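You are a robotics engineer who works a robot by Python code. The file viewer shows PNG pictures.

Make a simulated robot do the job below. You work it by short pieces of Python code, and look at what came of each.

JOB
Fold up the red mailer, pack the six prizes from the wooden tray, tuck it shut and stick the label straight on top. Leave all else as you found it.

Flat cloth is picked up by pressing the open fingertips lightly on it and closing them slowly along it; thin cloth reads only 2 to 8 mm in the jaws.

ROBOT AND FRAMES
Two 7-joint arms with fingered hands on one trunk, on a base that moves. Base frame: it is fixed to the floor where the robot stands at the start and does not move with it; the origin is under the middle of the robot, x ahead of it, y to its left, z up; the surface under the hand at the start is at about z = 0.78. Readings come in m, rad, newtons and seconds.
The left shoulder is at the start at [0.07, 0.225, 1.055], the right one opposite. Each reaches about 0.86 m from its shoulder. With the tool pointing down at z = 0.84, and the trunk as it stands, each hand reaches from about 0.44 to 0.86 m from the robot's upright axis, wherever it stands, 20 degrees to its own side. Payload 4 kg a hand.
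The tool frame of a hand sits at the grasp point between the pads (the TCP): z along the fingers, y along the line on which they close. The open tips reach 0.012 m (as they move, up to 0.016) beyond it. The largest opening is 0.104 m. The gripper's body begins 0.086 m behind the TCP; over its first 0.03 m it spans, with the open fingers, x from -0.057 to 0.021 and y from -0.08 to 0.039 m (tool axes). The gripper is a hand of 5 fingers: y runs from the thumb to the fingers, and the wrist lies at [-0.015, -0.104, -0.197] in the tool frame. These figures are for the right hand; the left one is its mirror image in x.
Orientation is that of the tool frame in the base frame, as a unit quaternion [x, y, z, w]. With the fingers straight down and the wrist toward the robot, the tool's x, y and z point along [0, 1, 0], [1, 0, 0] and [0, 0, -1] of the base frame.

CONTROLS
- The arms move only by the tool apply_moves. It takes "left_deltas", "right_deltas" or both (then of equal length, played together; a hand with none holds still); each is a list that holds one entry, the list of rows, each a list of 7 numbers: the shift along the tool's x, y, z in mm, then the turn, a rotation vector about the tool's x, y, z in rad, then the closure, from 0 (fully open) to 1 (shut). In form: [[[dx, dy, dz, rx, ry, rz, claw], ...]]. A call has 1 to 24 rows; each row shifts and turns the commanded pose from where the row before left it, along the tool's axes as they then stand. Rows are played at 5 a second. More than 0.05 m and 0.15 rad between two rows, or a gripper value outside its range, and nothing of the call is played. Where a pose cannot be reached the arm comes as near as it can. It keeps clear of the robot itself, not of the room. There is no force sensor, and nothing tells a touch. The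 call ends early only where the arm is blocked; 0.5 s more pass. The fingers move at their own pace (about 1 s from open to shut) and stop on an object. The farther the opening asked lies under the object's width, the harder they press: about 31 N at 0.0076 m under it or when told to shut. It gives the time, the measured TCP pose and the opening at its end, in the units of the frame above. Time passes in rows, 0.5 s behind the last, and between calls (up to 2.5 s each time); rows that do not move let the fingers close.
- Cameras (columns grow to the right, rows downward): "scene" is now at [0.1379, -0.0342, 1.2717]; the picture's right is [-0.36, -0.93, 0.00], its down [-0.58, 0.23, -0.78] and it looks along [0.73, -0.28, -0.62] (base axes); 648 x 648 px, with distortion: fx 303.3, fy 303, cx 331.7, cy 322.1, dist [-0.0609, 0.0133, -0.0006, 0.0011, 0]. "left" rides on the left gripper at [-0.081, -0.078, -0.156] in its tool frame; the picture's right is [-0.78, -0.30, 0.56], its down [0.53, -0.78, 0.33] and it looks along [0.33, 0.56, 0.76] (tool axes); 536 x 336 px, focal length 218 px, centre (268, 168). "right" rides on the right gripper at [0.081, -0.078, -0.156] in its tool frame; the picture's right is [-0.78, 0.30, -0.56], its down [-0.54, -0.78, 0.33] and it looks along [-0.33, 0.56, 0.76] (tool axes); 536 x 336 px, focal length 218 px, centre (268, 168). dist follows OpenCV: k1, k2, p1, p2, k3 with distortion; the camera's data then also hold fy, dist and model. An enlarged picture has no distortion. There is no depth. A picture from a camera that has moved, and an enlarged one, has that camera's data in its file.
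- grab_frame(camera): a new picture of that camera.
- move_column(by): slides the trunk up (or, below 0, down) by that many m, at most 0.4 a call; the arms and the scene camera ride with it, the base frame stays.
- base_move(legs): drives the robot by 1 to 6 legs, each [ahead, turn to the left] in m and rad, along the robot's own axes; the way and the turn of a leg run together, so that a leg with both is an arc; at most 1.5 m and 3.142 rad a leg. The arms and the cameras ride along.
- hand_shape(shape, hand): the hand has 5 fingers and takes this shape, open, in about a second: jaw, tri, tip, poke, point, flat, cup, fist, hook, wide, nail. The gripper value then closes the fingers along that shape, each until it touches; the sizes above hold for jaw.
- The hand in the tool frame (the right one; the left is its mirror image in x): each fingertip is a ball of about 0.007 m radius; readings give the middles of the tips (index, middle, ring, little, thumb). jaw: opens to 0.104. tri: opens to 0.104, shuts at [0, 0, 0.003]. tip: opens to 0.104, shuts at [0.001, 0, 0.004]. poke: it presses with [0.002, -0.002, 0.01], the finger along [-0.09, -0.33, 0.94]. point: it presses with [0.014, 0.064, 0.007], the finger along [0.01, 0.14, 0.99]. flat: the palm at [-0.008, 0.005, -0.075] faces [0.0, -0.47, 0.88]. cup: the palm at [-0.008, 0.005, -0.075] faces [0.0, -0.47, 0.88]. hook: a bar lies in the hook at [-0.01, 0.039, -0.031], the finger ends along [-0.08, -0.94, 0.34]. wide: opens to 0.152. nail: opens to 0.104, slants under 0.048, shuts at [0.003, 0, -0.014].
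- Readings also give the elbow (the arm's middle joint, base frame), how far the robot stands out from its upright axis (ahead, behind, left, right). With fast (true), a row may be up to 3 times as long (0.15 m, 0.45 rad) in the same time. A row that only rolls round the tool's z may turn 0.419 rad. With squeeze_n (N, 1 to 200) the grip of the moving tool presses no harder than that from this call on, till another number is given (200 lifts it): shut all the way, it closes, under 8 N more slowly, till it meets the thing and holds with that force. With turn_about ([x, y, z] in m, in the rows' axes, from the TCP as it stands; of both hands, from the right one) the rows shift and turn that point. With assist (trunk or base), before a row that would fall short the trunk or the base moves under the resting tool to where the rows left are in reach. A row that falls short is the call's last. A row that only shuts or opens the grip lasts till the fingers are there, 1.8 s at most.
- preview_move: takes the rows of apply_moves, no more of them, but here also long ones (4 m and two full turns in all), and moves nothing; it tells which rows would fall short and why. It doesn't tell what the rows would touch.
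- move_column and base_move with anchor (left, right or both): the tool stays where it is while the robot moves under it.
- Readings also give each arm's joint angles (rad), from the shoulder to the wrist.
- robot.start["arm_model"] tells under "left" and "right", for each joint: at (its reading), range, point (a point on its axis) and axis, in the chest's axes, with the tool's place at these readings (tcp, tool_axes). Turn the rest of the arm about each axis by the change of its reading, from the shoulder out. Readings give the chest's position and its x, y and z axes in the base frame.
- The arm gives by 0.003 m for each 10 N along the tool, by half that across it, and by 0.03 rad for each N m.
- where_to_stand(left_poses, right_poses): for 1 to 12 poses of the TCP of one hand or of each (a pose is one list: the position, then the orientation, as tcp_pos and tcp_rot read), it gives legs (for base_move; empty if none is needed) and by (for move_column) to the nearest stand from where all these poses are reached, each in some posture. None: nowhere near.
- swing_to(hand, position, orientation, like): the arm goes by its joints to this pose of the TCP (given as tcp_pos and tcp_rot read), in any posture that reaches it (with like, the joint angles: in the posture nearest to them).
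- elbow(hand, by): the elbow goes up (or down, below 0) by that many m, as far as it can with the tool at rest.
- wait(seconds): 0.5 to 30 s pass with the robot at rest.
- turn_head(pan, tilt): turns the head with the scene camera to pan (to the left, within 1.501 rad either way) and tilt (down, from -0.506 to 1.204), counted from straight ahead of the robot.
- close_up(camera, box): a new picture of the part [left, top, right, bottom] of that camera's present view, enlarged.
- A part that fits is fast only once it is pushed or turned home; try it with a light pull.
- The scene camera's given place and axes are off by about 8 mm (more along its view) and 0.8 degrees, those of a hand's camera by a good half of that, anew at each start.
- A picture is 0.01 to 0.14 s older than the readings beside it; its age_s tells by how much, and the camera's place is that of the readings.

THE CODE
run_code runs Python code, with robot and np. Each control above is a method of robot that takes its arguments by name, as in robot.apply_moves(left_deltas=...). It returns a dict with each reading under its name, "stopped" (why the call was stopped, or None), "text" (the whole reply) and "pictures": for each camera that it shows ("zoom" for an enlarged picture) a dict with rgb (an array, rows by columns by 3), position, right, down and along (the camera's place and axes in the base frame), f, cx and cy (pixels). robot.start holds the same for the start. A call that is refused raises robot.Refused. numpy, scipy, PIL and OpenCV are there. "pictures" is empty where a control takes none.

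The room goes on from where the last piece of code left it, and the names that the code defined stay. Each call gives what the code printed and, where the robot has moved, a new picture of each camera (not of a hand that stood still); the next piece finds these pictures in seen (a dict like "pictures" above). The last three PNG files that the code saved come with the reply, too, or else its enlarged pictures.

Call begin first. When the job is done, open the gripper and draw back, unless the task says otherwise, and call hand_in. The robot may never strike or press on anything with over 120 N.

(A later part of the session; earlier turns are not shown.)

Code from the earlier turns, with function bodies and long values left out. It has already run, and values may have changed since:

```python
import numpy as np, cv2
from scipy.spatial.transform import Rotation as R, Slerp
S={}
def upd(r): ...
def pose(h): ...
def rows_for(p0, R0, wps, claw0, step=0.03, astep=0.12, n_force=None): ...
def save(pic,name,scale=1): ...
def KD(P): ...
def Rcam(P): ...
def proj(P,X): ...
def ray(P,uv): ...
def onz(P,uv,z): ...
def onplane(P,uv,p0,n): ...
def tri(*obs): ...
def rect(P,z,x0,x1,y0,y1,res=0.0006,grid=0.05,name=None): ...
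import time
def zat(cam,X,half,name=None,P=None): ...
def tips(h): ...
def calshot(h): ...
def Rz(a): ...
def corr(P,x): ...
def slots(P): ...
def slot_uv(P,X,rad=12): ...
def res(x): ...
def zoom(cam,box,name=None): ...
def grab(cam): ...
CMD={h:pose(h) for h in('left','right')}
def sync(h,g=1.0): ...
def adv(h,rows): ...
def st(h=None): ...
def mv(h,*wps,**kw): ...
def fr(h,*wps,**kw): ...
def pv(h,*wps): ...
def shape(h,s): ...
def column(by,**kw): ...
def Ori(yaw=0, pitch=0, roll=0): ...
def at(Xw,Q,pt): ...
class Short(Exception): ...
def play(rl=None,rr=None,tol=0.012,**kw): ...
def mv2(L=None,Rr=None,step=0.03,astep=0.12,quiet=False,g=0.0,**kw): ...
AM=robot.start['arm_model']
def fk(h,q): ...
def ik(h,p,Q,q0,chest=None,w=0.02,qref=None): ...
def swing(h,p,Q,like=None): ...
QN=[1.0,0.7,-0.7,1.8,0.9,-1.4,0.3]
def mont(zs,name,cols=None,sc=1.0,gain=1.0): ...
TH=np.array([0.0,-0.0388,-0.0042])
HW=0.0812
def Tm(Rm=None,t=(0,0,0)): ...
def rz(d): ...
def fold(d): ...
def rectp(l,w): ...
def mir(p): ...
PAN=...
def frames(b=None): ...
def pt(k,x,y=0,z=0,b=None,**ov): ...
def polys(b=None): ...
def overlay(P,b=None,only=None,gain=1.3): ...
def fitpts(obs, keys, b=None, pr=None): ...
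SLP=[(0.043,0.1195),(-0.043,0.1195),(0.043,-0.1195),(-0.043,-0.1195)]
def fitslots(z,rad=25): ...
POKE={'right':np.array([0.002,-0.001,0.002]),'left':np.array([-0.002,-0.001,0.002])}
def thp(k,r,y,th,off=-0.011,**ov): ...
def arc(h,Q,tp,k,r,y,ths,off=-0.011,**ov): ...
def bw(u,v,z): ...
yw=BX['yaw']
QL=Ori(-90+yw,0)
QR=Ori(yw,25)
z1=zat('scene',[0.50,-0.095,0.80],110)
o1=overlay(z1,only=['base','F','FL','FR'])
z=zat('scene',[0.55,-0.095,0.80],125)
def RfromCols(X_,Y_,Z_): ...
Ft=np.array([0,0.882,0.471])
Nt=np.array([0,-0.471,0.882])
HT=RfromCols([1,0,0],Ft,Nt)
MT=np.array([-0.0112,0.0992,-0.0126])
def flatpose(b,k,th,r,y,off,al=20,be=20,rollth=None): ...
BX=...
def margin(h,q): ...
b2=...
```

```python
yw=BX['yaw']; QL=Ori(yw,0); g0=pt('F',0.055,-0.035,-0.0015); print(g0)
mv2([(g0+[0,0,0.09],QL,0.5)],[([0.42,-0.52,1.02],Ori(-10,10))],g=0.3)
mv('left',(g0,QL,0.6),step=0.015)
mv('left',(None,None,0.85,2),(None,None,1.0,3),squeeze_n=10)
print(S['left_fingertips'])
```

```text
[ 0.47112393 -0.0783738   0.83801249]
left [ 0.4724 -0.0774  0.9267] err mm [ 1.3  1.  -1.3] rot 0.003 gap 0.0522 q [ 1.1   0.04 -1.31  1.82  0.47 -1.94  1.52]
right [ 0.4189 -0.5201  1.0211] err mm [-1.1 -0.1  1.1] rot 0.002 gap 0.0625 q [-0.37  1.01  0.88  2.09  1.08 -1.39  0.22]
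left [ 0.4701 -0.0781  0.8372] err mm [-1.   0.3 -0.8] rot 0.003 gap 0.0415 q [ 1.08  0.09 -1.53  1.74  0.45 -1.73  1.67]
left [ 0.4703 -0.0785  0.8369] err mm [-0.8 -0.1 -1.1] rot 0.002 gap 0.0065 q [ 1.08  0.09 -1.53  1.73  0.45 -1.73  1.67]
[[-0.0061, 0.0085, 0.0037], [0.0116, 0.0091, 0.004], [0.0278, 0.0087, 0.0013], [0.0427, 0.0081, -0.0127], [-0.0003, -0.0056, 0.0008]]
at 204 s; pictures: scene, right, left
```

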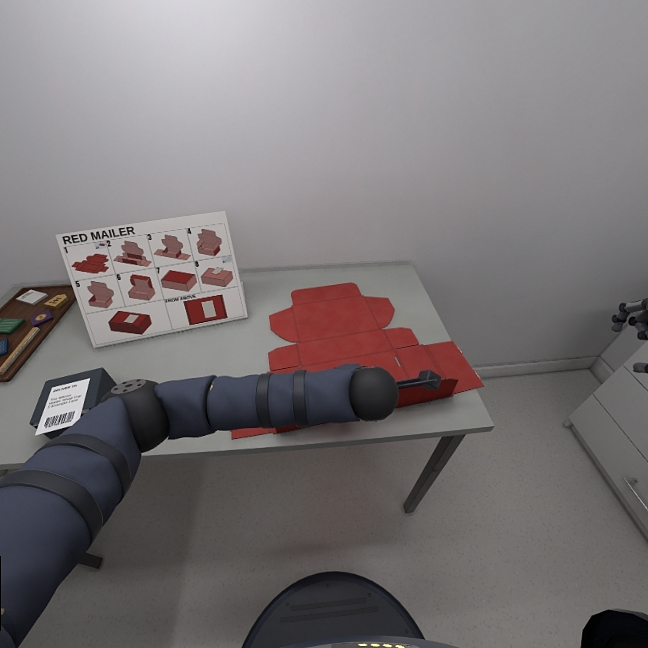

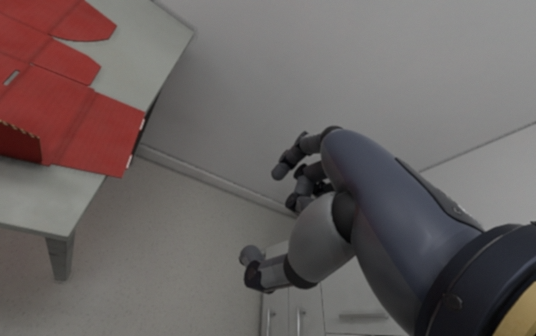

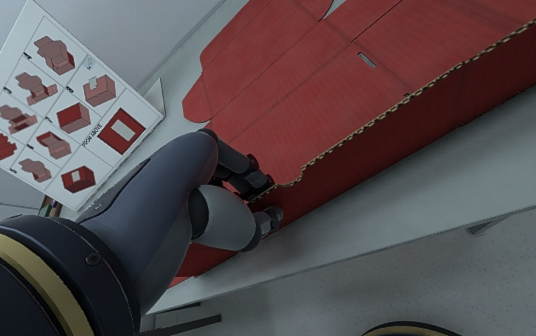

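```python
def carry(h,x,y,yaw,n=16,dz=0.0):
    global BX
    p0,Q0=CMD[h]; c0=np.array([BX['x'],BX['y'],0]); w=[]
    for s in np.linspace(0,1,n+1)[1:]:
        Rr_=R.from_euler('z',s*(yaw-BX['yaw']),degrees=True); c=c0+s*(np.array([x,y,dz])-c0)
        w.append((c+Rr_.apply(p0-c0),Rr_*Q0,None,1))
    mv(h,*w); BX.update(x=x,y=y,yaw=yaw)
carry('left',0.59,-0.17,-45,16)
z1=zat('scene',[0.62,-0.2,0.80],150); o1=overlay(z1)
carry('left',0.59,-0.25,-80,16)
z=zat('scene',[0.60,-0.27,0.80],150); mont([o1,overlay(z)],'m.png')
```

```text
left [ 0.5562 -0.0881  0.8378] err mm [-0.3 -1.1 -0.2] rot 0.005 gap 0.0033 q [ 1.25  0.24 -1.58  1.48  0.91 -0.9   0.61]
left [ 0.6083 -0.1635  0.8375] err mm [-1.9 -0.8 -0.5] rot 0.006 gap 0.0028 q [ 1.25 -0.18 -1.37  0.62  1.62 -0.95 -0.77]
at 211 s; pictures: scene, left, m.png
```

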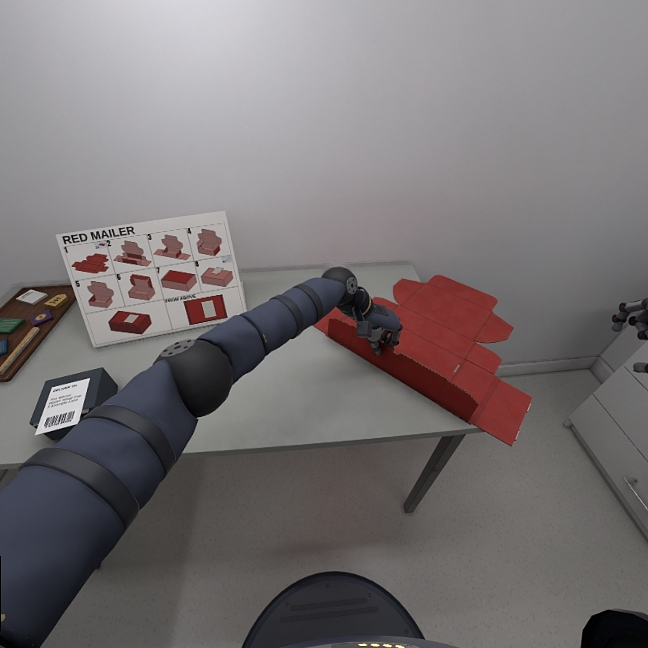

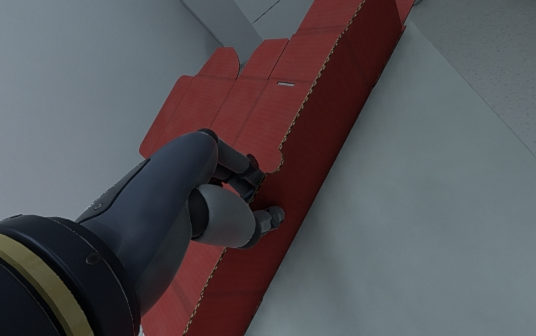

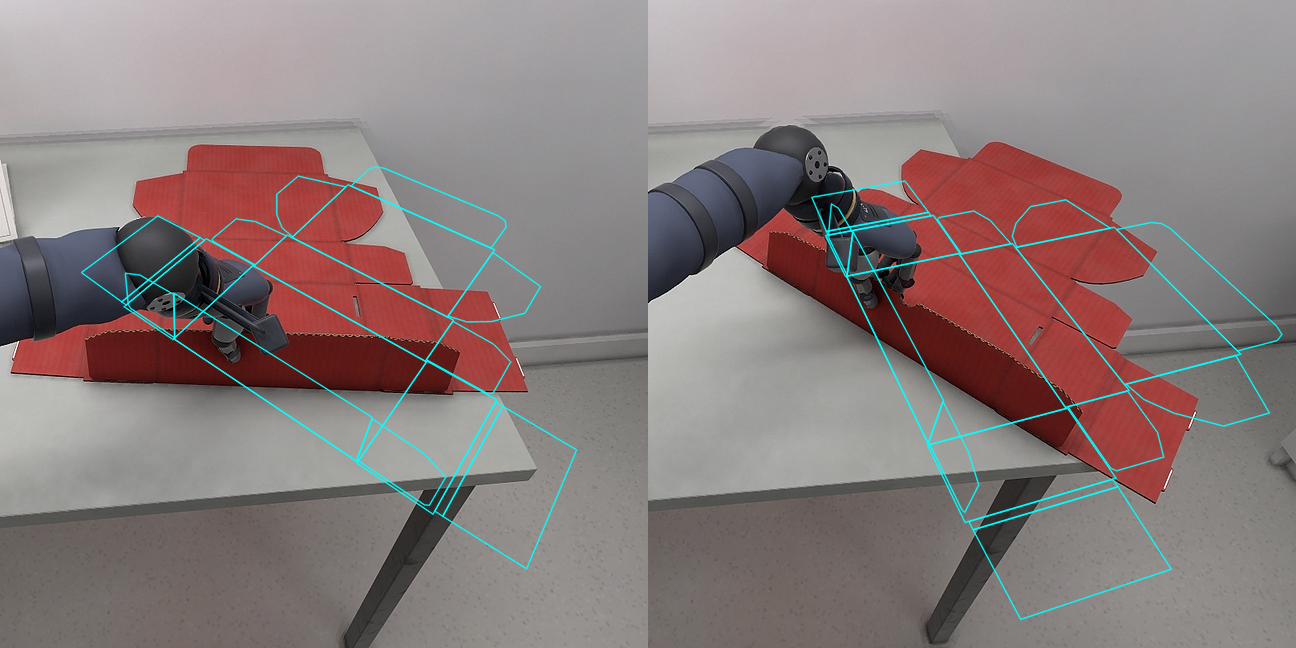

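```python
BX.update(yaw=-45,x=0.62,y=-0.24)
BX=fitpts([(z,(1036-648,335),'base',*SLP[2]),(z,(770-648,232),'FL',0.077,0.063),(z,(1080-648,410),'FR',0.077,-0.063),(z,(1158-648,501),'Ri',0.078,-0.076),(z,(1198-648,399),'Ri',0.078,0.076),(z,(1132-648,318),'BR',0.077,0.063),(z,(903-648,165),'WL',0.072,-0.128)],['x','y','yaw','F'])
mv('left',(None,None,0.6,2),quiet=True)
yw=BX['yaw']; QL=Ori(yw,0); g0=pt('F',0.055,-0.035,-0.0015); print(g0)
mv('left',(g0,QL,0.6),step=0.01)
mv('left',(None,None,0.85,2),(None,None,1.0,3),squeeze_n=30)
print(S['left_fingertips'])
carry('left',0.60,-0.25,-75,14)
z=zat('scene',[0.60,-0.27,0.80],150); save(overlay(z),'m.png')
```

```text
{'x': np.float64(0.6247), 'y': np.float64(-0.2342), 'yaw': np.float64(-43.0), 'F': np.float64(111.6)} res mm [ 7.6  7.4  8.8  4.9  2.5  6.8 21.2]
[ 0.60268273 -0.16586205  0.83468659]
left [ 0.6012 -0.1659  0.8336] err mm [-1.5 -0.  -1.1] rot 0.005 gap 0.0398 q [ 1.3  -0.07 -1.64  1.02  1.06 -0.81  0.52]
left [ 0.6015 -0.1658  0.8335] err mm [-1.2  0.1 -1.2] rot 0.005 gap 0.0074 q [ 1.3  -0.07 -1.64  1.02  1.06 -0.8   0.51]
[[-0.0093, 0.0086, 0.0031], [0.0114, 0.0092, 0.0026], [0.0273, 0.0104, 0.0003], [0.0433, 0.0116, -0.0134], [-0.0015, -0.0024, -0.0004]]
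left [ 0.617  -0.1811  0.8335] err mm [-0.6 -0.7 -1.2] rot 0.007 gap 0.0066 q [ 1.25 -0.27 -1.37  0.48  1.6  -0.9  -0.73]
at 221 s; pictures: scene, left, m.png
```

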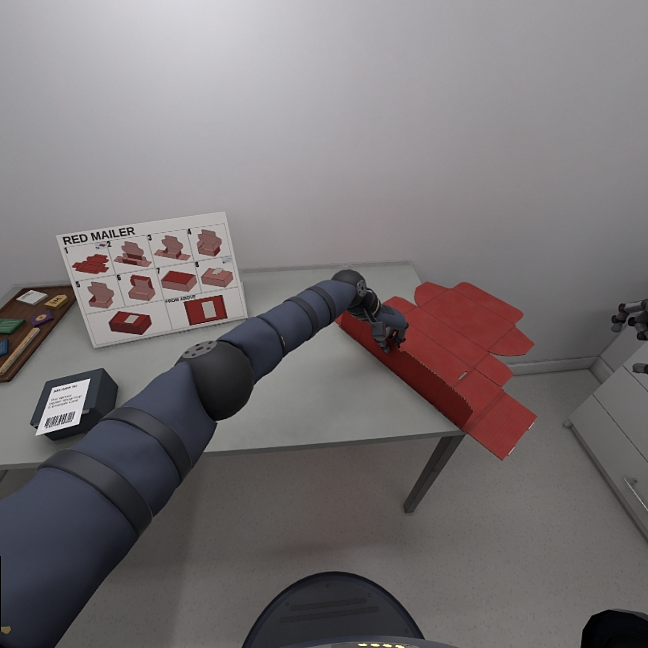

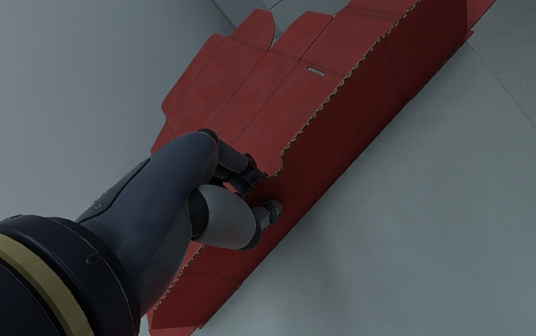

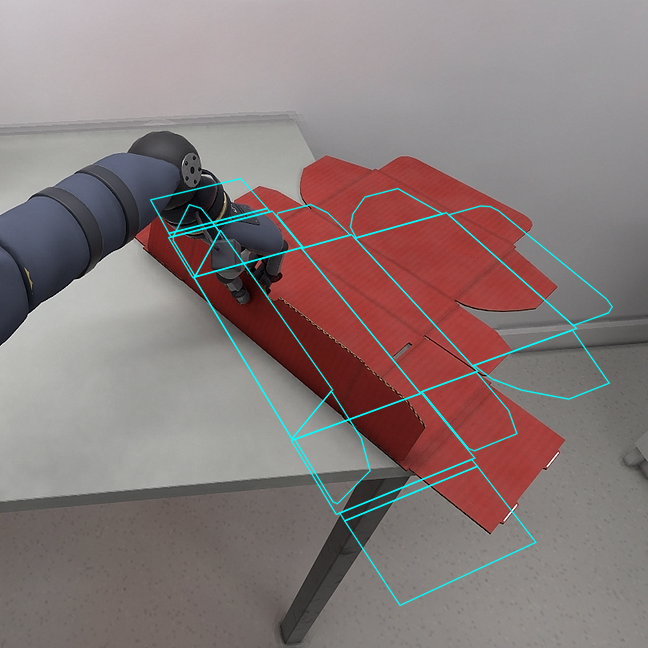

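```python
BX['pitch']=0.0;BX['roll']=0.0
def frames(b=None):
    b=b or BX; F={'base':Tm(R.from_euler('ZYX',[b['yaw'],b.get('pitch',0),b.get('roll',0)],degrees=True).as_matrix(),(b['x'],b['y'],b['z']))}
    for k,(par,T,_) in PAN.items():
        if par: F[k]=F[par]@T@fold(b[k])
    return F
BX.update(yaw=-55,x=0.63,y=-0.25,F=100)
ob=[(z,(403,351),'base',*SLP[2]),(z,(426,428),'FR',0.077,-0.063),(z,(490,532),'Ri',0.078,-0.076),(z,(565,440),'Ri',0.078,0.076),(z,(509,347),'BR',0.077,0.063),(z,(557,287),'WR',0.072,0.128),(z,(302,170),'WL',0.072,-0.128),(z,(409,468),'R',0.082,-0.083),(z,(135,238),'Li',0.078,0.076),(z,(528,233),'lid',0.159,-0.115)]
b=fitpts(ob[:9],['x','y','yaw','F','B','lid','R'])
b2=fitpts(ob[:9],['x','y','z','yaw','pitch','roll','F','B','lid','R'],b=b)
H=grab('left')
mont([overlay(z,b),cv2.resize(overlay(H,b,gain=2),(1034,648))],'m.png')
```

```text
{'x': np.float64(0.6331), 'y': np.float64(-0.2744), 'yaw': np.float64(-52.6), 'F': np.float64(77.8), 'B': np.float64(-18.0), 'lid': np.float64(17.0), 'R': np.float64(-12.9)} res mm [13.3 12.1  6.5  6.7  4.6 13.7 20.2 11.7 44.5]
{'x': np.float64(0.6564), 'y': np.float64(-0.2998), 'z': np.float64(0.7341), 'yaw': np.float64(-57.6), 'pitch': np.float64(-1.8), 'roll': np.float64(-6.6), 'F': np.float64(84.9), 'B': np.float64(-30.3), 'lid': np.float64(109.5), 'R': np.float64(-10.6)} res mm [12.7  6.2  3.3  3.  24.8 13.2 16.   4.5  6.6]
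at 221 s; pictures: m.png
```

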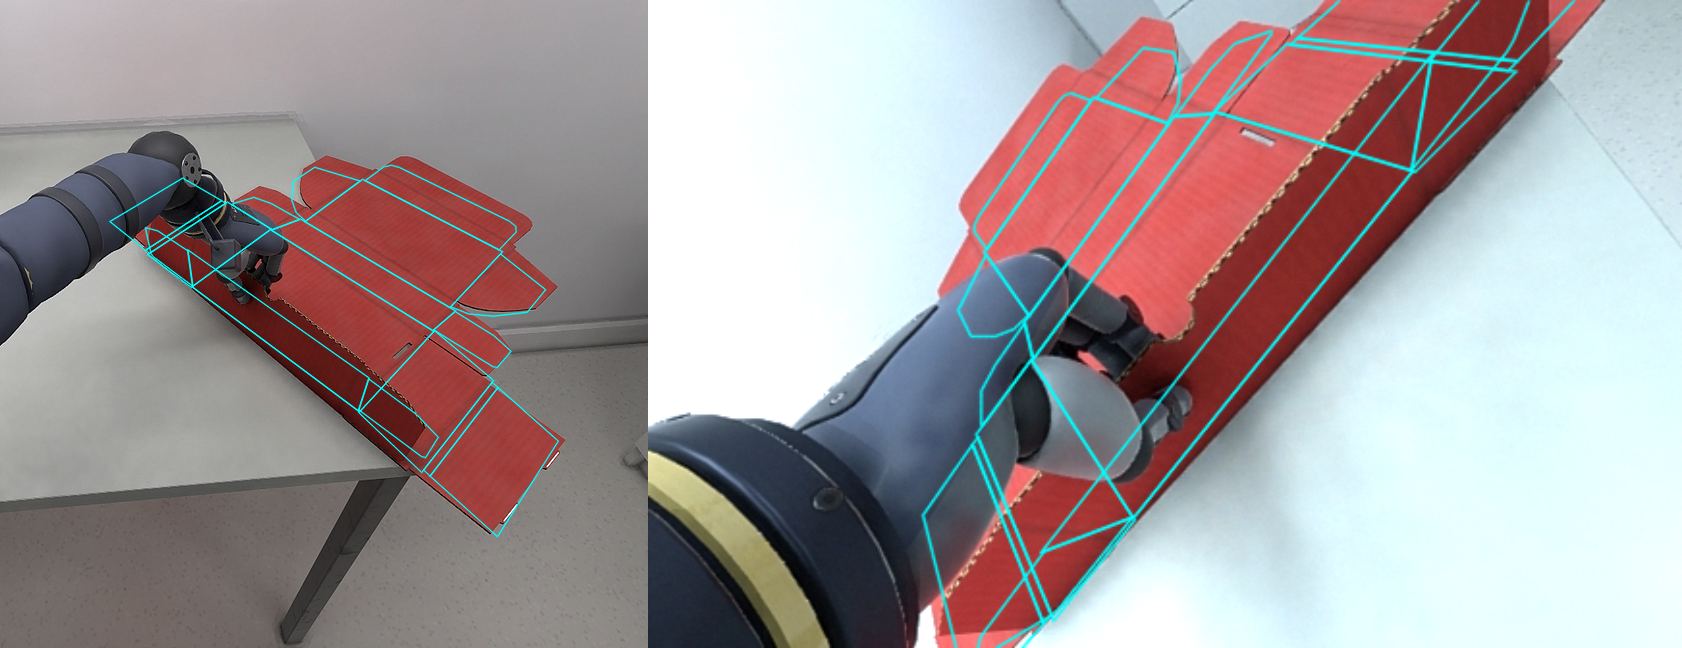

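```python
from scipy.optimize import minimize
def redmask(P):
    im=cv2.GaussianBlur(np.asarray(P['rgb']).astype(np.float32),(0,0),0.7); s=im.sum(2)+1
    red=((im[...,0]-im[...,1])/s>0.12)
    dark=(~red)&(im.mean(2)<78); dark=cv2.dilate(dark.astype(np.uint8),np.ones((3,3)))>0
    return red.astype(np.float32),(~dark|red).astype(np.float32)
def render(P,b,ss=1):
    H,W=P['rgb'].shape[:2]; m=np.zeros((H,W),np.uint8); F=frames(b)
    for k in PAN:
        V=np.array(PAN[k][2])
        for zz in(0,-0.003):
            Xw=(np.c_[V,np.full(len(V),zz),np.ones(len(V))]@F[k].T)[:,:3]; uv=proj(P,Xw)
            if np.abs(uv).max()<8000:
                cv2.fillPoly(m,[(uv*16).astype(np.int32)],255,cv2.LINE_AA,4)
            break
    return m.astype(np.float32)/255
def autofit(Ps,keys,b=None,sig=(6,2,0.8),verbose=True):
    b=dict(b or BX); sc=np.array([0.001 if k in('x','y','z') else 0.5 for k in keys]); M=[redmask(P) for P in Ps]
    for sg in sig:
        x0=np.array([b[k] for k in keys]); ds=max(1,int(sg))
        def f(x):
            bb=dict(b); bb.update(dict(zip(keys,x0+x*sc))); r=[]
            for P,(red,w) in zip(Ps,M):
                r.append(cv2.GaussianBlur((render(P,bb)-red)*w,(0,0),sg)[::ds,::ds].ravel()*ds)
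            return np.r_[np.concatenate(r),0.05*x]
        def jac(x):
            J=[]
            for i in range(len(x)):
                d=np.zeros(len(x)); d[i]=max(0.6,sg*0.4); J.append((f(x+d)-f(x-d))/(2*d[i]))
            return np.array(J).T
        x=np.zeros(len(keys))
        for it in range(6):
            r=f(x); J=jac(x); dx=-np.linalg.solve(J.T@J+1e-3*np.eye(len(x)),J.T@r)
            for a in(1.5,1,0.5,0.2):
                if (f(x+a*dx)**2).sum()<(r**2).sum(): x=x+a*dx; break
            else: break
        b.update(dict(zip(keys,map(float,x0+x*sc))))
    if verbose: print({k:round(b[k],4 if k in('x','y','z') else 1) for k in keys},'cost',round(float((f(x)**2).sum())))
    return b
b=dict(BX); b.update(x=0.62,y=-0.26,yaw=-53,F=92,B=0,lid=0,R=0)
t=time.time(); b=autofit([z],['x','y','yaw','F','B','lid','R'],b); print(time.time()-t)
mont([overlay(z,b),cv2.resize(overlay(H,b,gain=1.3),(1034,648))],'m.png',sc=0.8)
```

```text
{'x': 0.6337, 'y': -0.2624, 'yaw': -56.3, 'F': 92.0, 'B': -0.2, 'lid': 0.1, 'R': -0.0} cost 82
2.64670729637146
at 221 s; pictures: m.png
```

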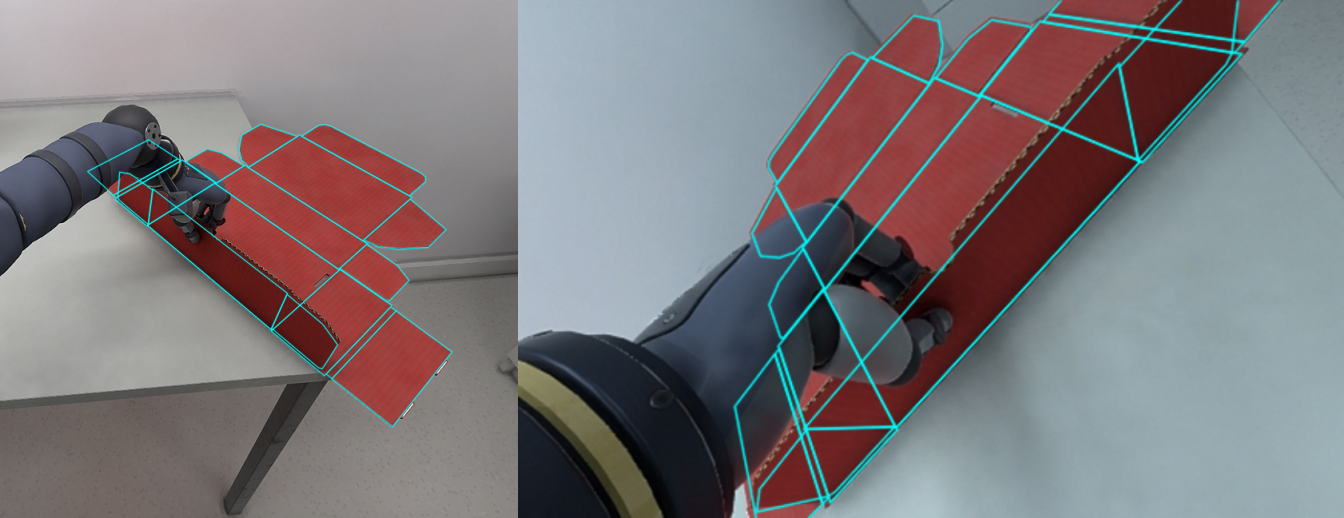

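```python
BX=b; BX.update(B=0,lid=0,R=0,F=97)
shape('right','poke')
c=pt('base',0.079+0.009,-0.26); print(c)
QR=Ori(-20,10)
q,e,a,pts=ik('right',at([c[0]+0.01,c[1]-0.015,0.90],QR,POKE['right']),QR,QN); print(np.round(q,2),e)
swing('right',at([c[0]+0.01,c[1]-0.015,0.90],QR,POKE['right']),QR,q)
fr('right',(at([c[0]+0.01,c[1]-0.015,0.777],QR,POKE['right']),QR),step=0.02)
piv=CMD['left'][0].copy(); w=[]
for a in np.linspace(0,-21,12):
    pp=piv+R.from_euler('z',a,degrees=True).apply(c-piv); pp[2]=0.777
    w.append((at(pp,QR,POKE['right']),QR,None,1))
mv('right',*w)
mv('right',(CMD['right'][0]+[0,-0.02,0],None),(CMD['right'][0]+[0,-0.05,0.10],None))
BX.update(yaw=-77,x=0.604,y=-0.262)
z=zat('scene',[0.60,-0.27,0.80],150); BX=autofit([z],['x','y','yaw']); save(overlay(z),'m.png')
```

```text
[ 0.46614782 -0.4798552   0.783     ]
[ 0.78  1.66 -1.16  2.02  0.62 -0.72  1.25] 3.902474317636872e-05
right [ 0.4747 -0.4959  0.9036] err mm [-1.4  1.1  1.5] rot 0.006 gap 0.0001 q [ 0.63  1.67 -1.02  2.02  0.63 -0.71  1.26]
right [ 0.4757 -0.4963  0.7789] err mm [-0.4  0.7 -0.2] rot 0.007 gap 0.0001 q [ 0.55  1.46 -1.21  1.82  0.19 -0.62  1.59]
right [ 0.3699 -0.4081  0.7795] err mm [ 1.1 -0.3  0.4] rot 0.005 gap 0.0001 q [ 0.37  1.55 -1.3   2.24 -0.18 -0.95  1.96]
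right [ 0.3692 -0.4577  0.8807] err mm [0.4 0.1 1.6] rot 0.004 gap 0.0001 q [ 0.5   1.91 -1.23  2.35  0.11 -0.71  1.83]
{'x': 0.6075, 'y': -0.2622, 'yaw': -74.9} cost 628
at 233 s; pictures: scene, right, m.png
```

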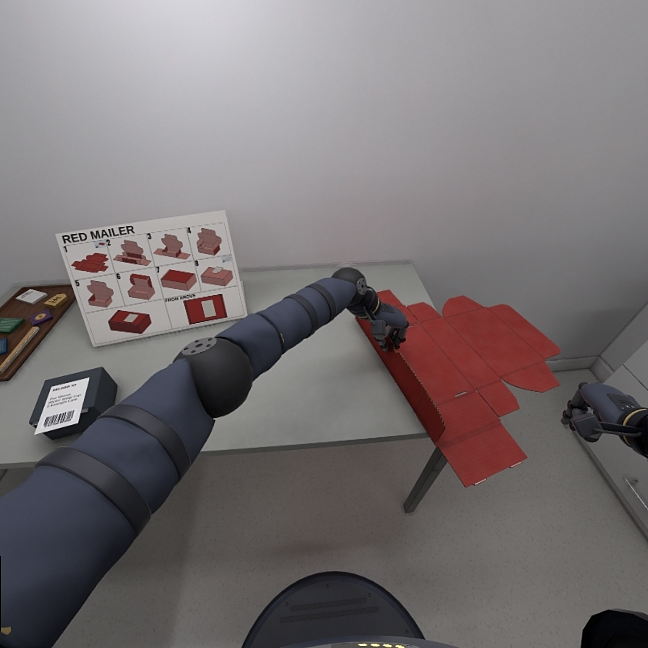

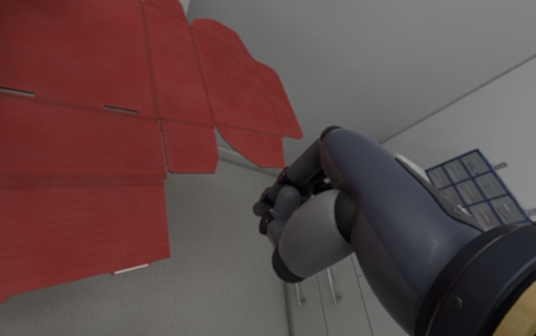

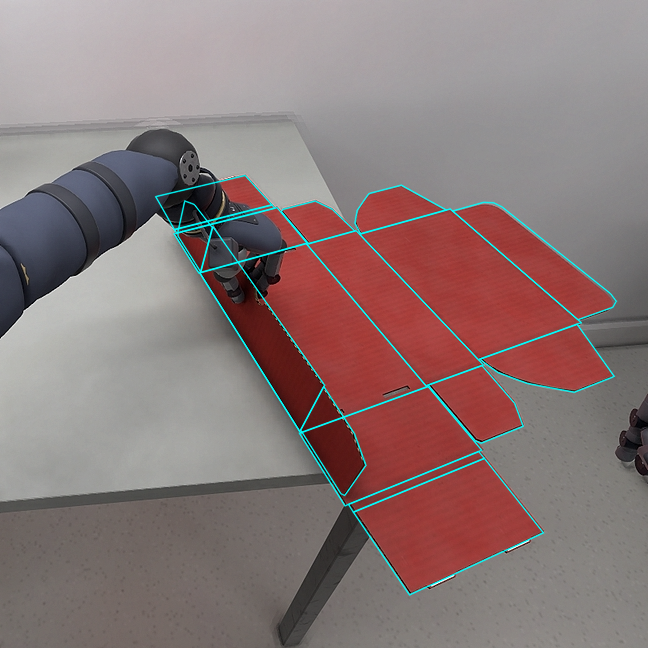

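```python
carry('left',BX['x']-0.006,BX['y']+0.010,BX['yaw'],3)
mv('left',(None,None,0.6,2),(CMD['left'][0]+[0,0,0.07],None),([0.50,0.05,1.02],Ori(-50,0)),quiet=True,g=0.3)
fr('right',([0.40,-0.50,1.0],Ori(-10,10)))
def drive(legs,**kw):
    r=upd(robot.base_move(legs=[[float(a),float(b)] for a,b in legs],**kw)); sync('left'); sync('right'); print('base',S['robot x, y, heading'],'chest',S['chest position']); return r
drive([[0,-0.45],[0.10,0],[0,0.33]])
column(-0.07); upd(robot.turn_head(pan=-0.25,tilt=0.75))
z=zat('scene',[0.60,-0.30,0.80],190); BX=autofit([z],['x','y','yaw']); save(overlay(z),'m.png')
q=np.array([0.6,0.6,-0.3,1.2,1.0,-0.5,0.0])
for th in [135,90,45,0]:
    p,Q=flatpose(BX,'B',th,0.062,-0.095,-0.010,al=15,be=25); q,e,a,pts=ik('right',p,Q,q); print(th,np.round(q,2),round(e,3),round(margin('right',q),2),np.round(pts[3],2),np.round(pts[5],2))
Q0=q.copy()
ql,e,a,_=ik('left',pt('base',-0.025,-0.05,0.01),Ori(BX['yaw'],8),[1,0.3,-1,1.2,1.2,-1,-0.5]); print(np.round(ql,2),e)
```

```text
left [ 0.6113 -0.1702  0.8341] err mm [-0.3  0.2 -0.6] rot 0.007 gap 0.0063 q [ 1.26 -0.18 -1.43  0.63  1.61 -0.89 -0.65]
right [ 0.3995 -0.5019  0.999 ] err mm [-0.5 -1.9 -1. ] rot 0.004 gap 0.0001 q [ 0.28  2.3  -0.86  2.19  0.57 -0.16  1.57]
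base [0.0904, -0.0448, -0.116] chest [0.0914, -0.0431, 1.1743]
{'x': 0.6078, 'y': -0.2571, 'yaw': -72.9} cost 540
135 [-0.3   0.73  0.26  2.42  1.11 -1.26  0.8 ] 0.0 0.09 [ 0.06 -0.49  0.87] [ 0.33 -0.42  1.  ]
90 [-0.12  0.61  0.46  1.88  1.83 -1.5   0.74] 0.0 0.51 [ 0.1  -0.47  0.84] [ 0.37 -0.56  0.94]
45 [ 0.07  0.49  0.45  1.26  2.2  -1.72  0.87] 0.0 0.28 [ 0.15 -0.44  0.82] [ 0.39 -0.63  0.79]
0 [ 0.17  0.32  0.49  0.77  2.45 -1.83  1.14] 0.0 0.18 [ 0.19 -0.39  0.8 ] [ 0.38 -0.58  0.64]
[ 0.83  0.12 -1.08  1.63  0.79 -1.1   0.04] 1.648055914557156e-05
at 247 s; pictures: scene, right, left, m.png
```

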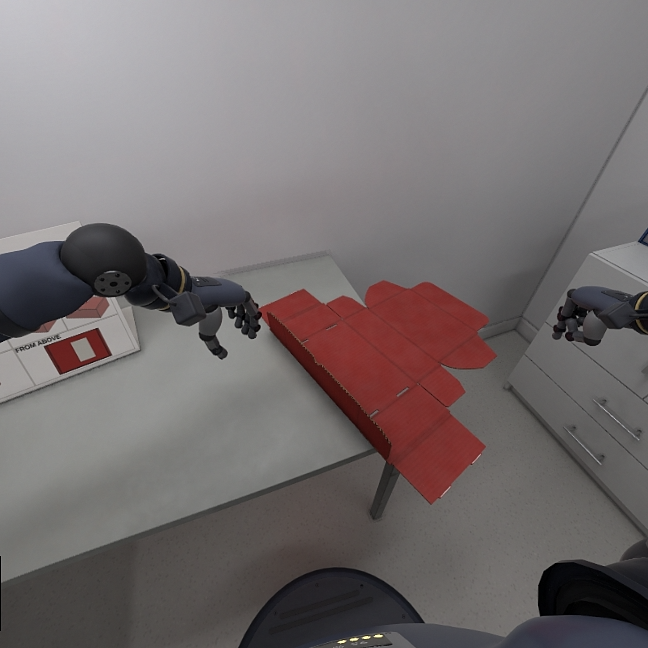

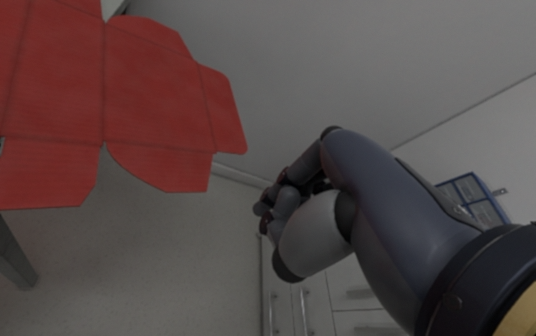

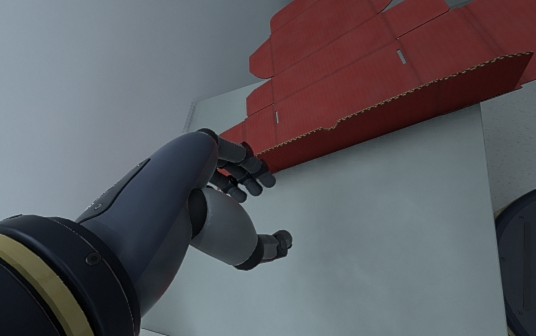

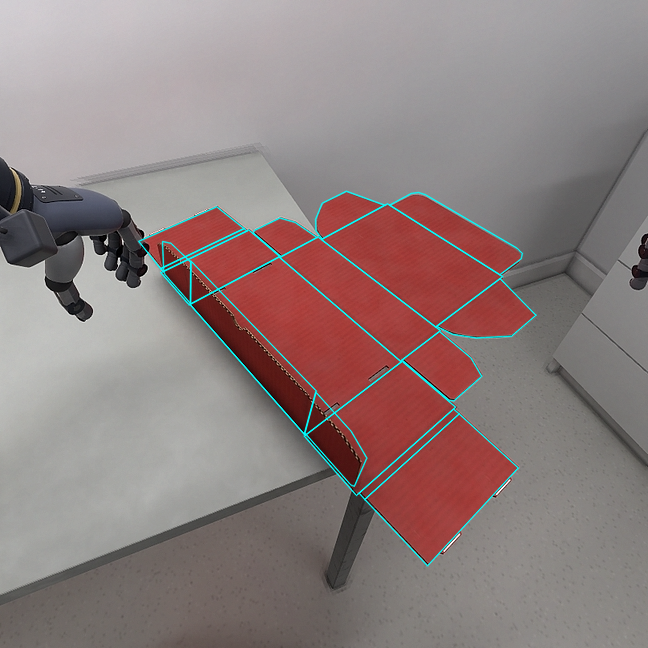

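```python
P=grab('scene'); print('cabinet',onz(P,[(510,388),(645,535)],0.0))
BX['F']=88
shape('left','poke'); shape('right','flat')
yw=BX['yaw']; QL=Ori(yw,0); HP=(-0.012,-0.04)
fr('left',(at(bw(*HP,0.93),QL,POKE['left']),QL),(at(bw(*HP,0.81),QL,POKE['left']),QL))
mv('left',(at(bw(*HP,0.786),QL,POKE['left']),QL),step=0.006)
p,Q=flatpose(BX,'B',0,0.062,-0.095,-0.010,al=15,be=25)
pa=at([0.36,-0.60,0.86],Q,MT); q,e,a,pts=ik('right',pa,Q,Q0); print(np.round(q,2),e,np.round(pts[3],2),np.round(pts[5],2))
print(np.round(S['right_joint angles'],2),pose('right')[0])
```

```text
cabinet [[ 0.73508533 -1.25752601  0.        ]
 [ 0.02872923 -1.25268023  0.        ]]
left [ 0.5686 -0.2604  0.8086] err mm [ 0.3 -2.7 -3.4] rot 0.008 gap 0.0 q [ 1.38  0.11 -1.64  1.47  1.22 -0.85  0.3 ]
left [ 0.5679 -0.2592  0.7928] err mm [-0.4 -1.5  4.8] rot 0.005 gap 0.0 q [ 1.35  0.11 -1.65  1.46  1.18 -0.82  0.3 ]
[-0.21  0.64  0.77  0.84  2.83 -1.98  1.5 ] 0.007294846770652216 [ 0.07 -0.48  0.85] [ 0.17 -0.74  0.73]
[ 0.28  2.29 -0.86  2.19  0.58 -0.16  1.55] [ 0.4298 -0.5871  0.9298]
at 254 s; pictures: scene, left
```

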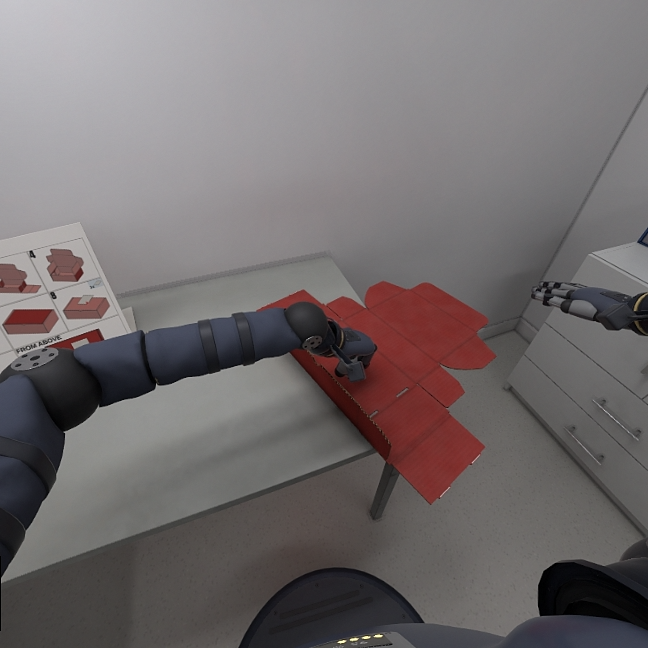

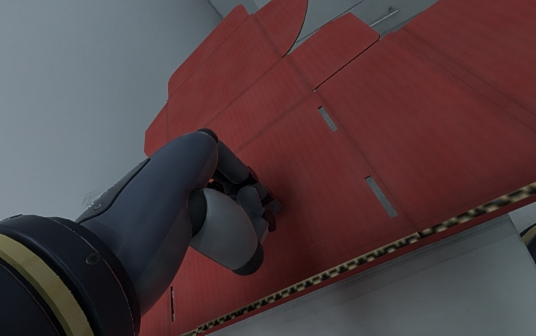

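```python
_,Q60=flatpose(BX,'B',70,0.062,-0.095,-0.010,al=15,be=25); _,Q30=flatpose(BX,'B',35,0.062,-0.095,-0.010,al=15,be=25)
pa=at([0.42,-0.62,0.93],Q60,MT); q,e,a,pts=ik('right',pa,Q60,[-0.12,0.61,0.46,1.88,1.83,-1.5,0.74]); print(np.round(q,2),e,np.round(pts[3],2),np.round(pts[5],2))
swing('right',pa,Q60,q)
p,Q=flatpose(BX,'B',0,0.062,-0.095,-0.025,al=15,be=25)
W=[(at([0.41,-0.56,0.76],Q30,MT),Q30),(at([0.44,-0.48,0.745],Q,MT),Q),(p,Q)]
pv('right',*W);
```

```text
[-0.37  1.23  0.54  0.93  2.67 -1.98  0.43] 0.00010860000518117099 [ 0.08 -0.58  1.01] [ 0.26 -0.84  0.98]
right [ 0.3379 -0.6279  0.9894] err mm [-0.8  0.7  0.7] rot 0.002 gap 0.0001 q [-0.36  1.22  0.56  0.94  2.65 -1.98  0.45]
right hand would fall short: row 1, 2 (row 1: joint 5, 6 at its end (1 is at the shoulder); short by 0.102 m and 0.367 rad; another posture of the arm reaches the last pose; with assist the robot looks for a place from which the rows are in reach)
right fingertips at the last pose, as now bent (base frame): [[0.568, -0.444, 0.752], [0.563, -0.419, 0.75], [0.542, -0.409, 0.747], [0.508, -0.409, 0.741], [0.557, -0.493, 0.734]]
at 257 s; pictures: scene, right
```

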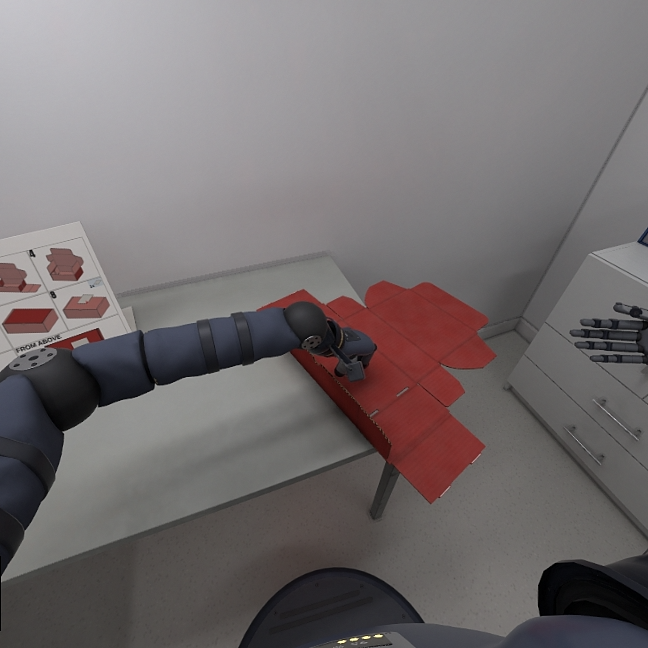

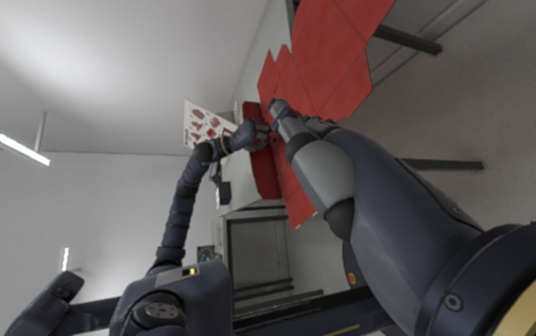

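```python
def chk(h,W,n=3,verbose=True):
    q=np.array(S[h+'_joint angles']); p0,Q0_=CMD[h]; worst=9
    for w in W:
        sl=Slerp([0,1],R.concatenate([Q0_,w[1]]))
        for s in np.linspace(0,1,n+1)[1:]:
            q,e,a,pts=ik(h,p0+s*(np.array(w[0])-p0),sl(s),q); worst=min(worst,margin(h,q))
        if verbose: print(np.round(q,2),round(e,3),round(margin(h,q),2),'elb',np.round(pts[3],2),'wr',np.round(pts[5],2))
        p0,Q0_=np.array(w[0]),w[1]
    return worst
_,Qa=flatpose(BX,'B',70,0.062,-0.095,-0.010,al=5,be=0); _,Qb=flatpose(BX,'B',45,0.062,-0.095,-0.010,al=0,be=-5); _,Qc=flatpose(BX,'B',10,0.062,-0.095,-0.010,al=5,be=5)
W=[(at([0.42,-0.56,0.88],Qa,MT),Qa),(at([0.42,-0.54,0.73],Qb,MT),Qb),(at([0.48,-0.47,0.74],Qc,MT),Qc),(p,Q)]
chk('right',W); pv('right',*W);
```

```text
[-0.52  0.69  0.78  1.39  2.58 -1.63  0.23] 0.0 0.28 elb [-0.   -0.48  0.89] wr [ 0.2  -0.72  0.85]
[-0.35  0.48  0.56  1.01  2.6  -1.69  0.21] 0.0 0.26 elb [ 0.03 -0.42  0.83] wr [ 0.17 -0.64  0.66]
[-0.31  0.41  0.39  1.17  2.76 -1.49  0.75] 0.0 0.1 elb [ 0.04 -0.4   0.82] wr [ 0.24 -0.58  0.65]
[ 0.19  0.44  0.15  0.63  2.73 -1.83  0.99] 0.0 0.13 elb [ 0.19 -0.42  0.82] wr [ 0.38 -0.58  0.62]
every row is in reach
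right fingertips at the last pose, as now bent (base frame): [[0.568, -0.444, 0.752], [0.563, -0.419, 0.75], [0.542, -0.409, 0.747], [0.508, -0.409, 0.741], [0.557, -0.493, 0.734]]
at 257 s; pictures: scene
```

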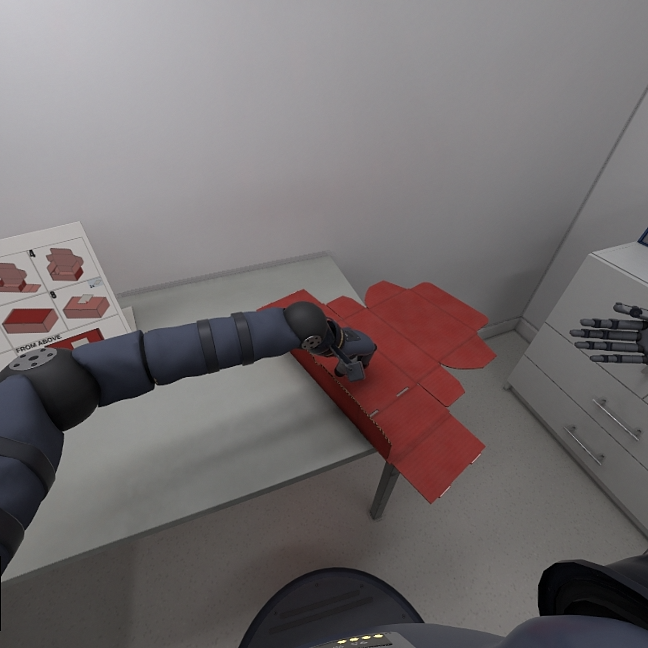

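```python
fr('right',*W,step=0.025)
def barc(ths,r=0.062,off=-0.009,be=None):
    return [(*flatpose(BX,'B',t,r,-0.095,off,al=15,be=(25 if be is None else be(t))),None,1) for t in ths]
mv('right',*barc([0]),*barc(np.arange(4,45,4)))
BX['B']=44
z=zat('scene',[0.60,-0.32,0.85],190); save(overlay(z),'m.png'); st('left')
```

```text
right [ 0.4956 -0.4954  0.795 ] err mm [-1.4 -2.1  2.2] rot 0.003 gap 0.0001 q [ 0.18  0.37  0.36  0.67  2.55 -1.85  1.06]
right [ 0.4815 -0.4458  0.8777] err mm [-1.1  0.4 -1.5] rot 0.013 gap 0.0001 q [ 0.04  0.53  0.39  1.26  2.26 -1.67  0.85]
left [ 0.5676 -0.2573  0.7941] err mm [-0.7  0.4  6.1] rot 0.007 gap 0.0 q [ 1.35  0.11 -1.64  1.47  1.19 -0.82  0.3 ]
at 265 s; pictures: scene, right, m.png
```

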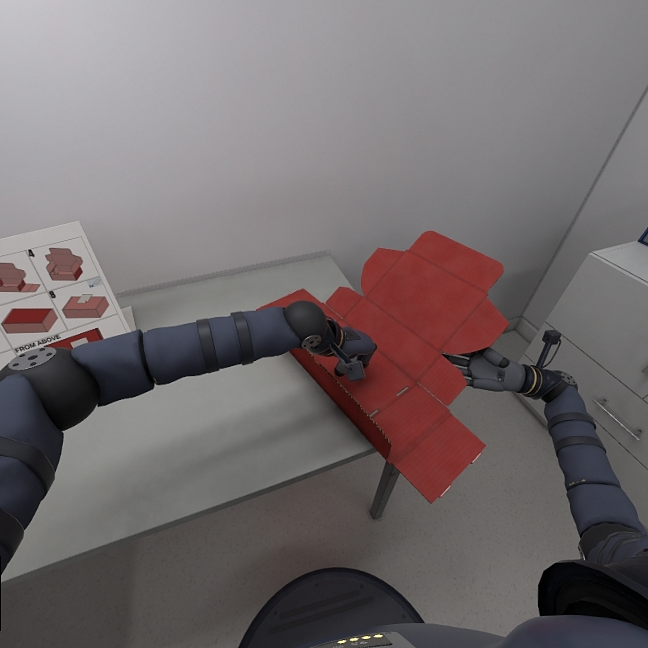

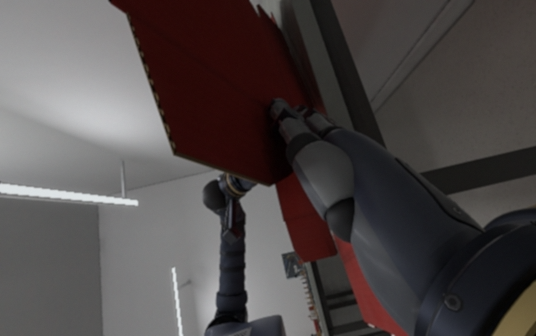

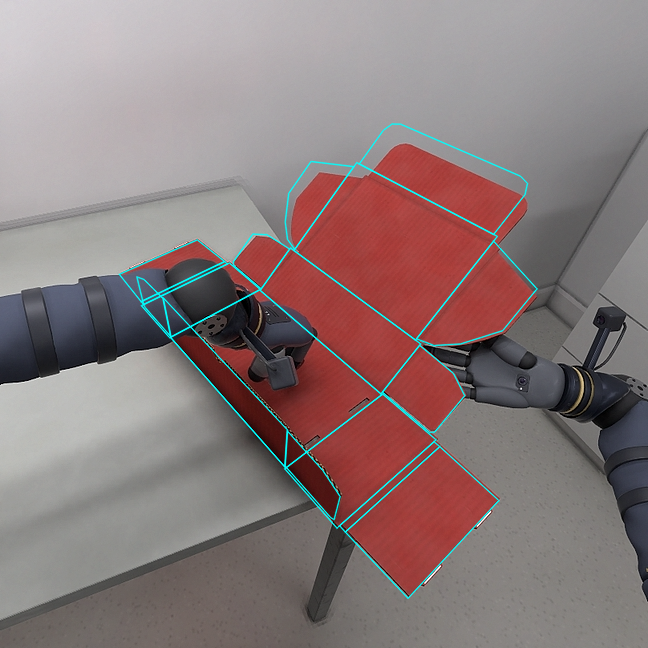

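```python
b=autofit([z],['x','y','yaw','B','lid'],sig=(4,1.5))
bef=lambda t: float(np.interp(t,[45,100],[25,12]))
mv('right',*barc(np.arange(48,105,4),be=bef))
BX['B']=102
z=zat('scene',[0.60,-0.30,0.90],200); b=autofit([z],['x','y','yaw','B','lid'],sig=(4,1.5)); save(overlay(z,b),'m.png'); st('left')
```

```text
{'x': 0.6088, 'y': -0.259, 'yaw': -72.9, 'B': 33.8, 'lid': 0.5} cost 194
right [ 0.4414 -0.3431  0.8657] err mm [-0.2  0.8 -0.8] rot 0.008 gap 0.096 q [-0.22  0.51  0.49  1.98  1.76 -1.42  0.4 ]
{'x': 0.6071, 'y': -0.2584, 'yaw': -73.6, 'B': 95.8, 'lid': -0.0} cost 165
left [ 0.567  -0.2579  0.7936] err mm [-1.3 -0.2  5.6] rot 0.006 gap 0.0 q [ 1.35  0.11 -1.64  1.47  1.19 -0.82  0.3 ]
at 269 s; pictures: scene, right, m.png
```

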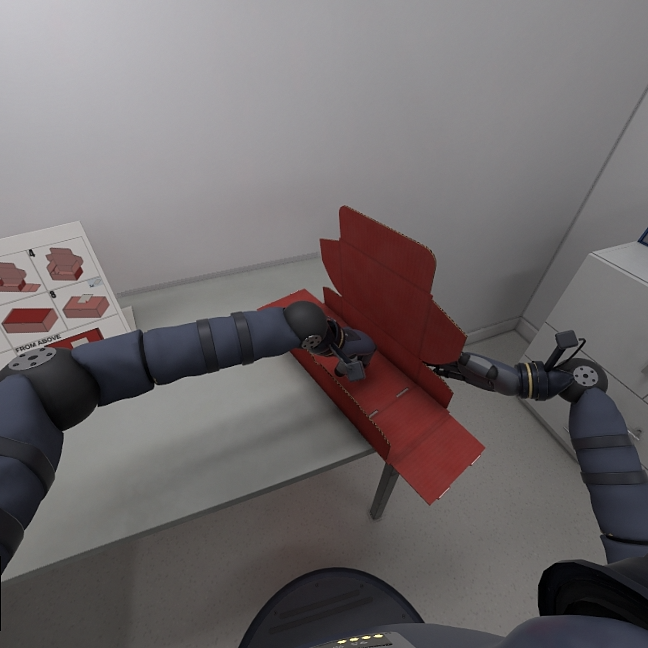

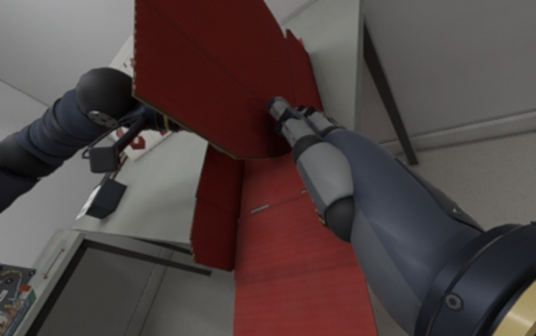

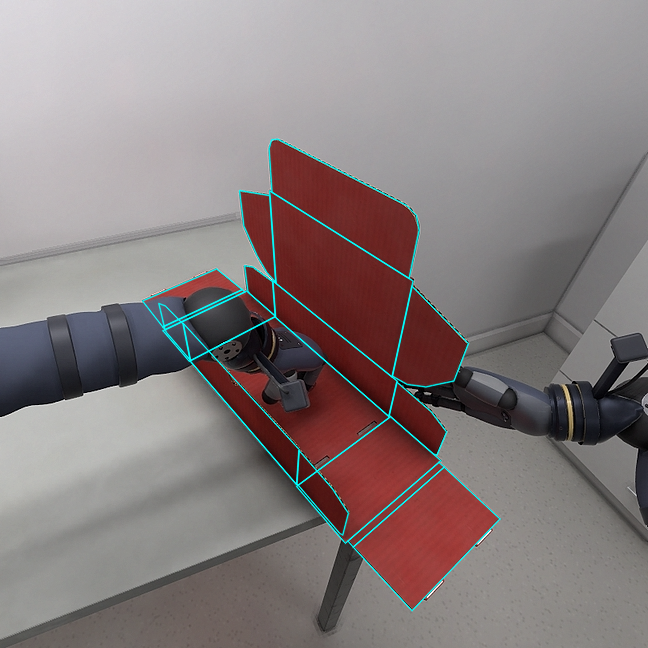

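```python
BX=b; BX['lid']=0
tipL=CMD['left'][0]+CMD['left'][1].apply(POKE['left'])
QL=Ori(yw,20); mv('left',(at(tipL+[0,0,-0.001],QL,POKE['left']),QL),astep=0.06)
mv('right',*barc(np.arange(108,129,4),be=bef))
BX['B']=120
z=zat('scene',[0.58,-0.27,0.90],200); b=autofit([z],['x','y','yaw','B','lid'],sig=(4,1.5)); save(overlay(z,b),'m.png'); st('left')
```

```text
left [ 0.5679 -0.2561  0.7913] err mm [-0.2  0.9  4.1] rot 0.005 gap 0.0 q [ 1.17  0.29 -1.59  1.64  0.81 -0.51  0.44]
right [ 0.4305 -0.3168  0.8399] err mm [-0.9 -2.4 -0.1] rot 0.009 gap 0.096 q [-0.32  0.51  0.44  2.25  1.42 -1.31  0.33]
{'x': 0.6046, 'y': -0.2527, 'yaw': -74.9, 'B': 113.1, 'lid': -0.1} cost 23
left [ 0.5664 -0.2572  0.7921] err mm [-1.7 -0.2  4.9] rot 0.007 gap 0.0 q [ 1.17  0.29 -1.58  1.64  0.81 -0.51  0.44]
at 272 s; pictures: scene, right, left, m.png
```

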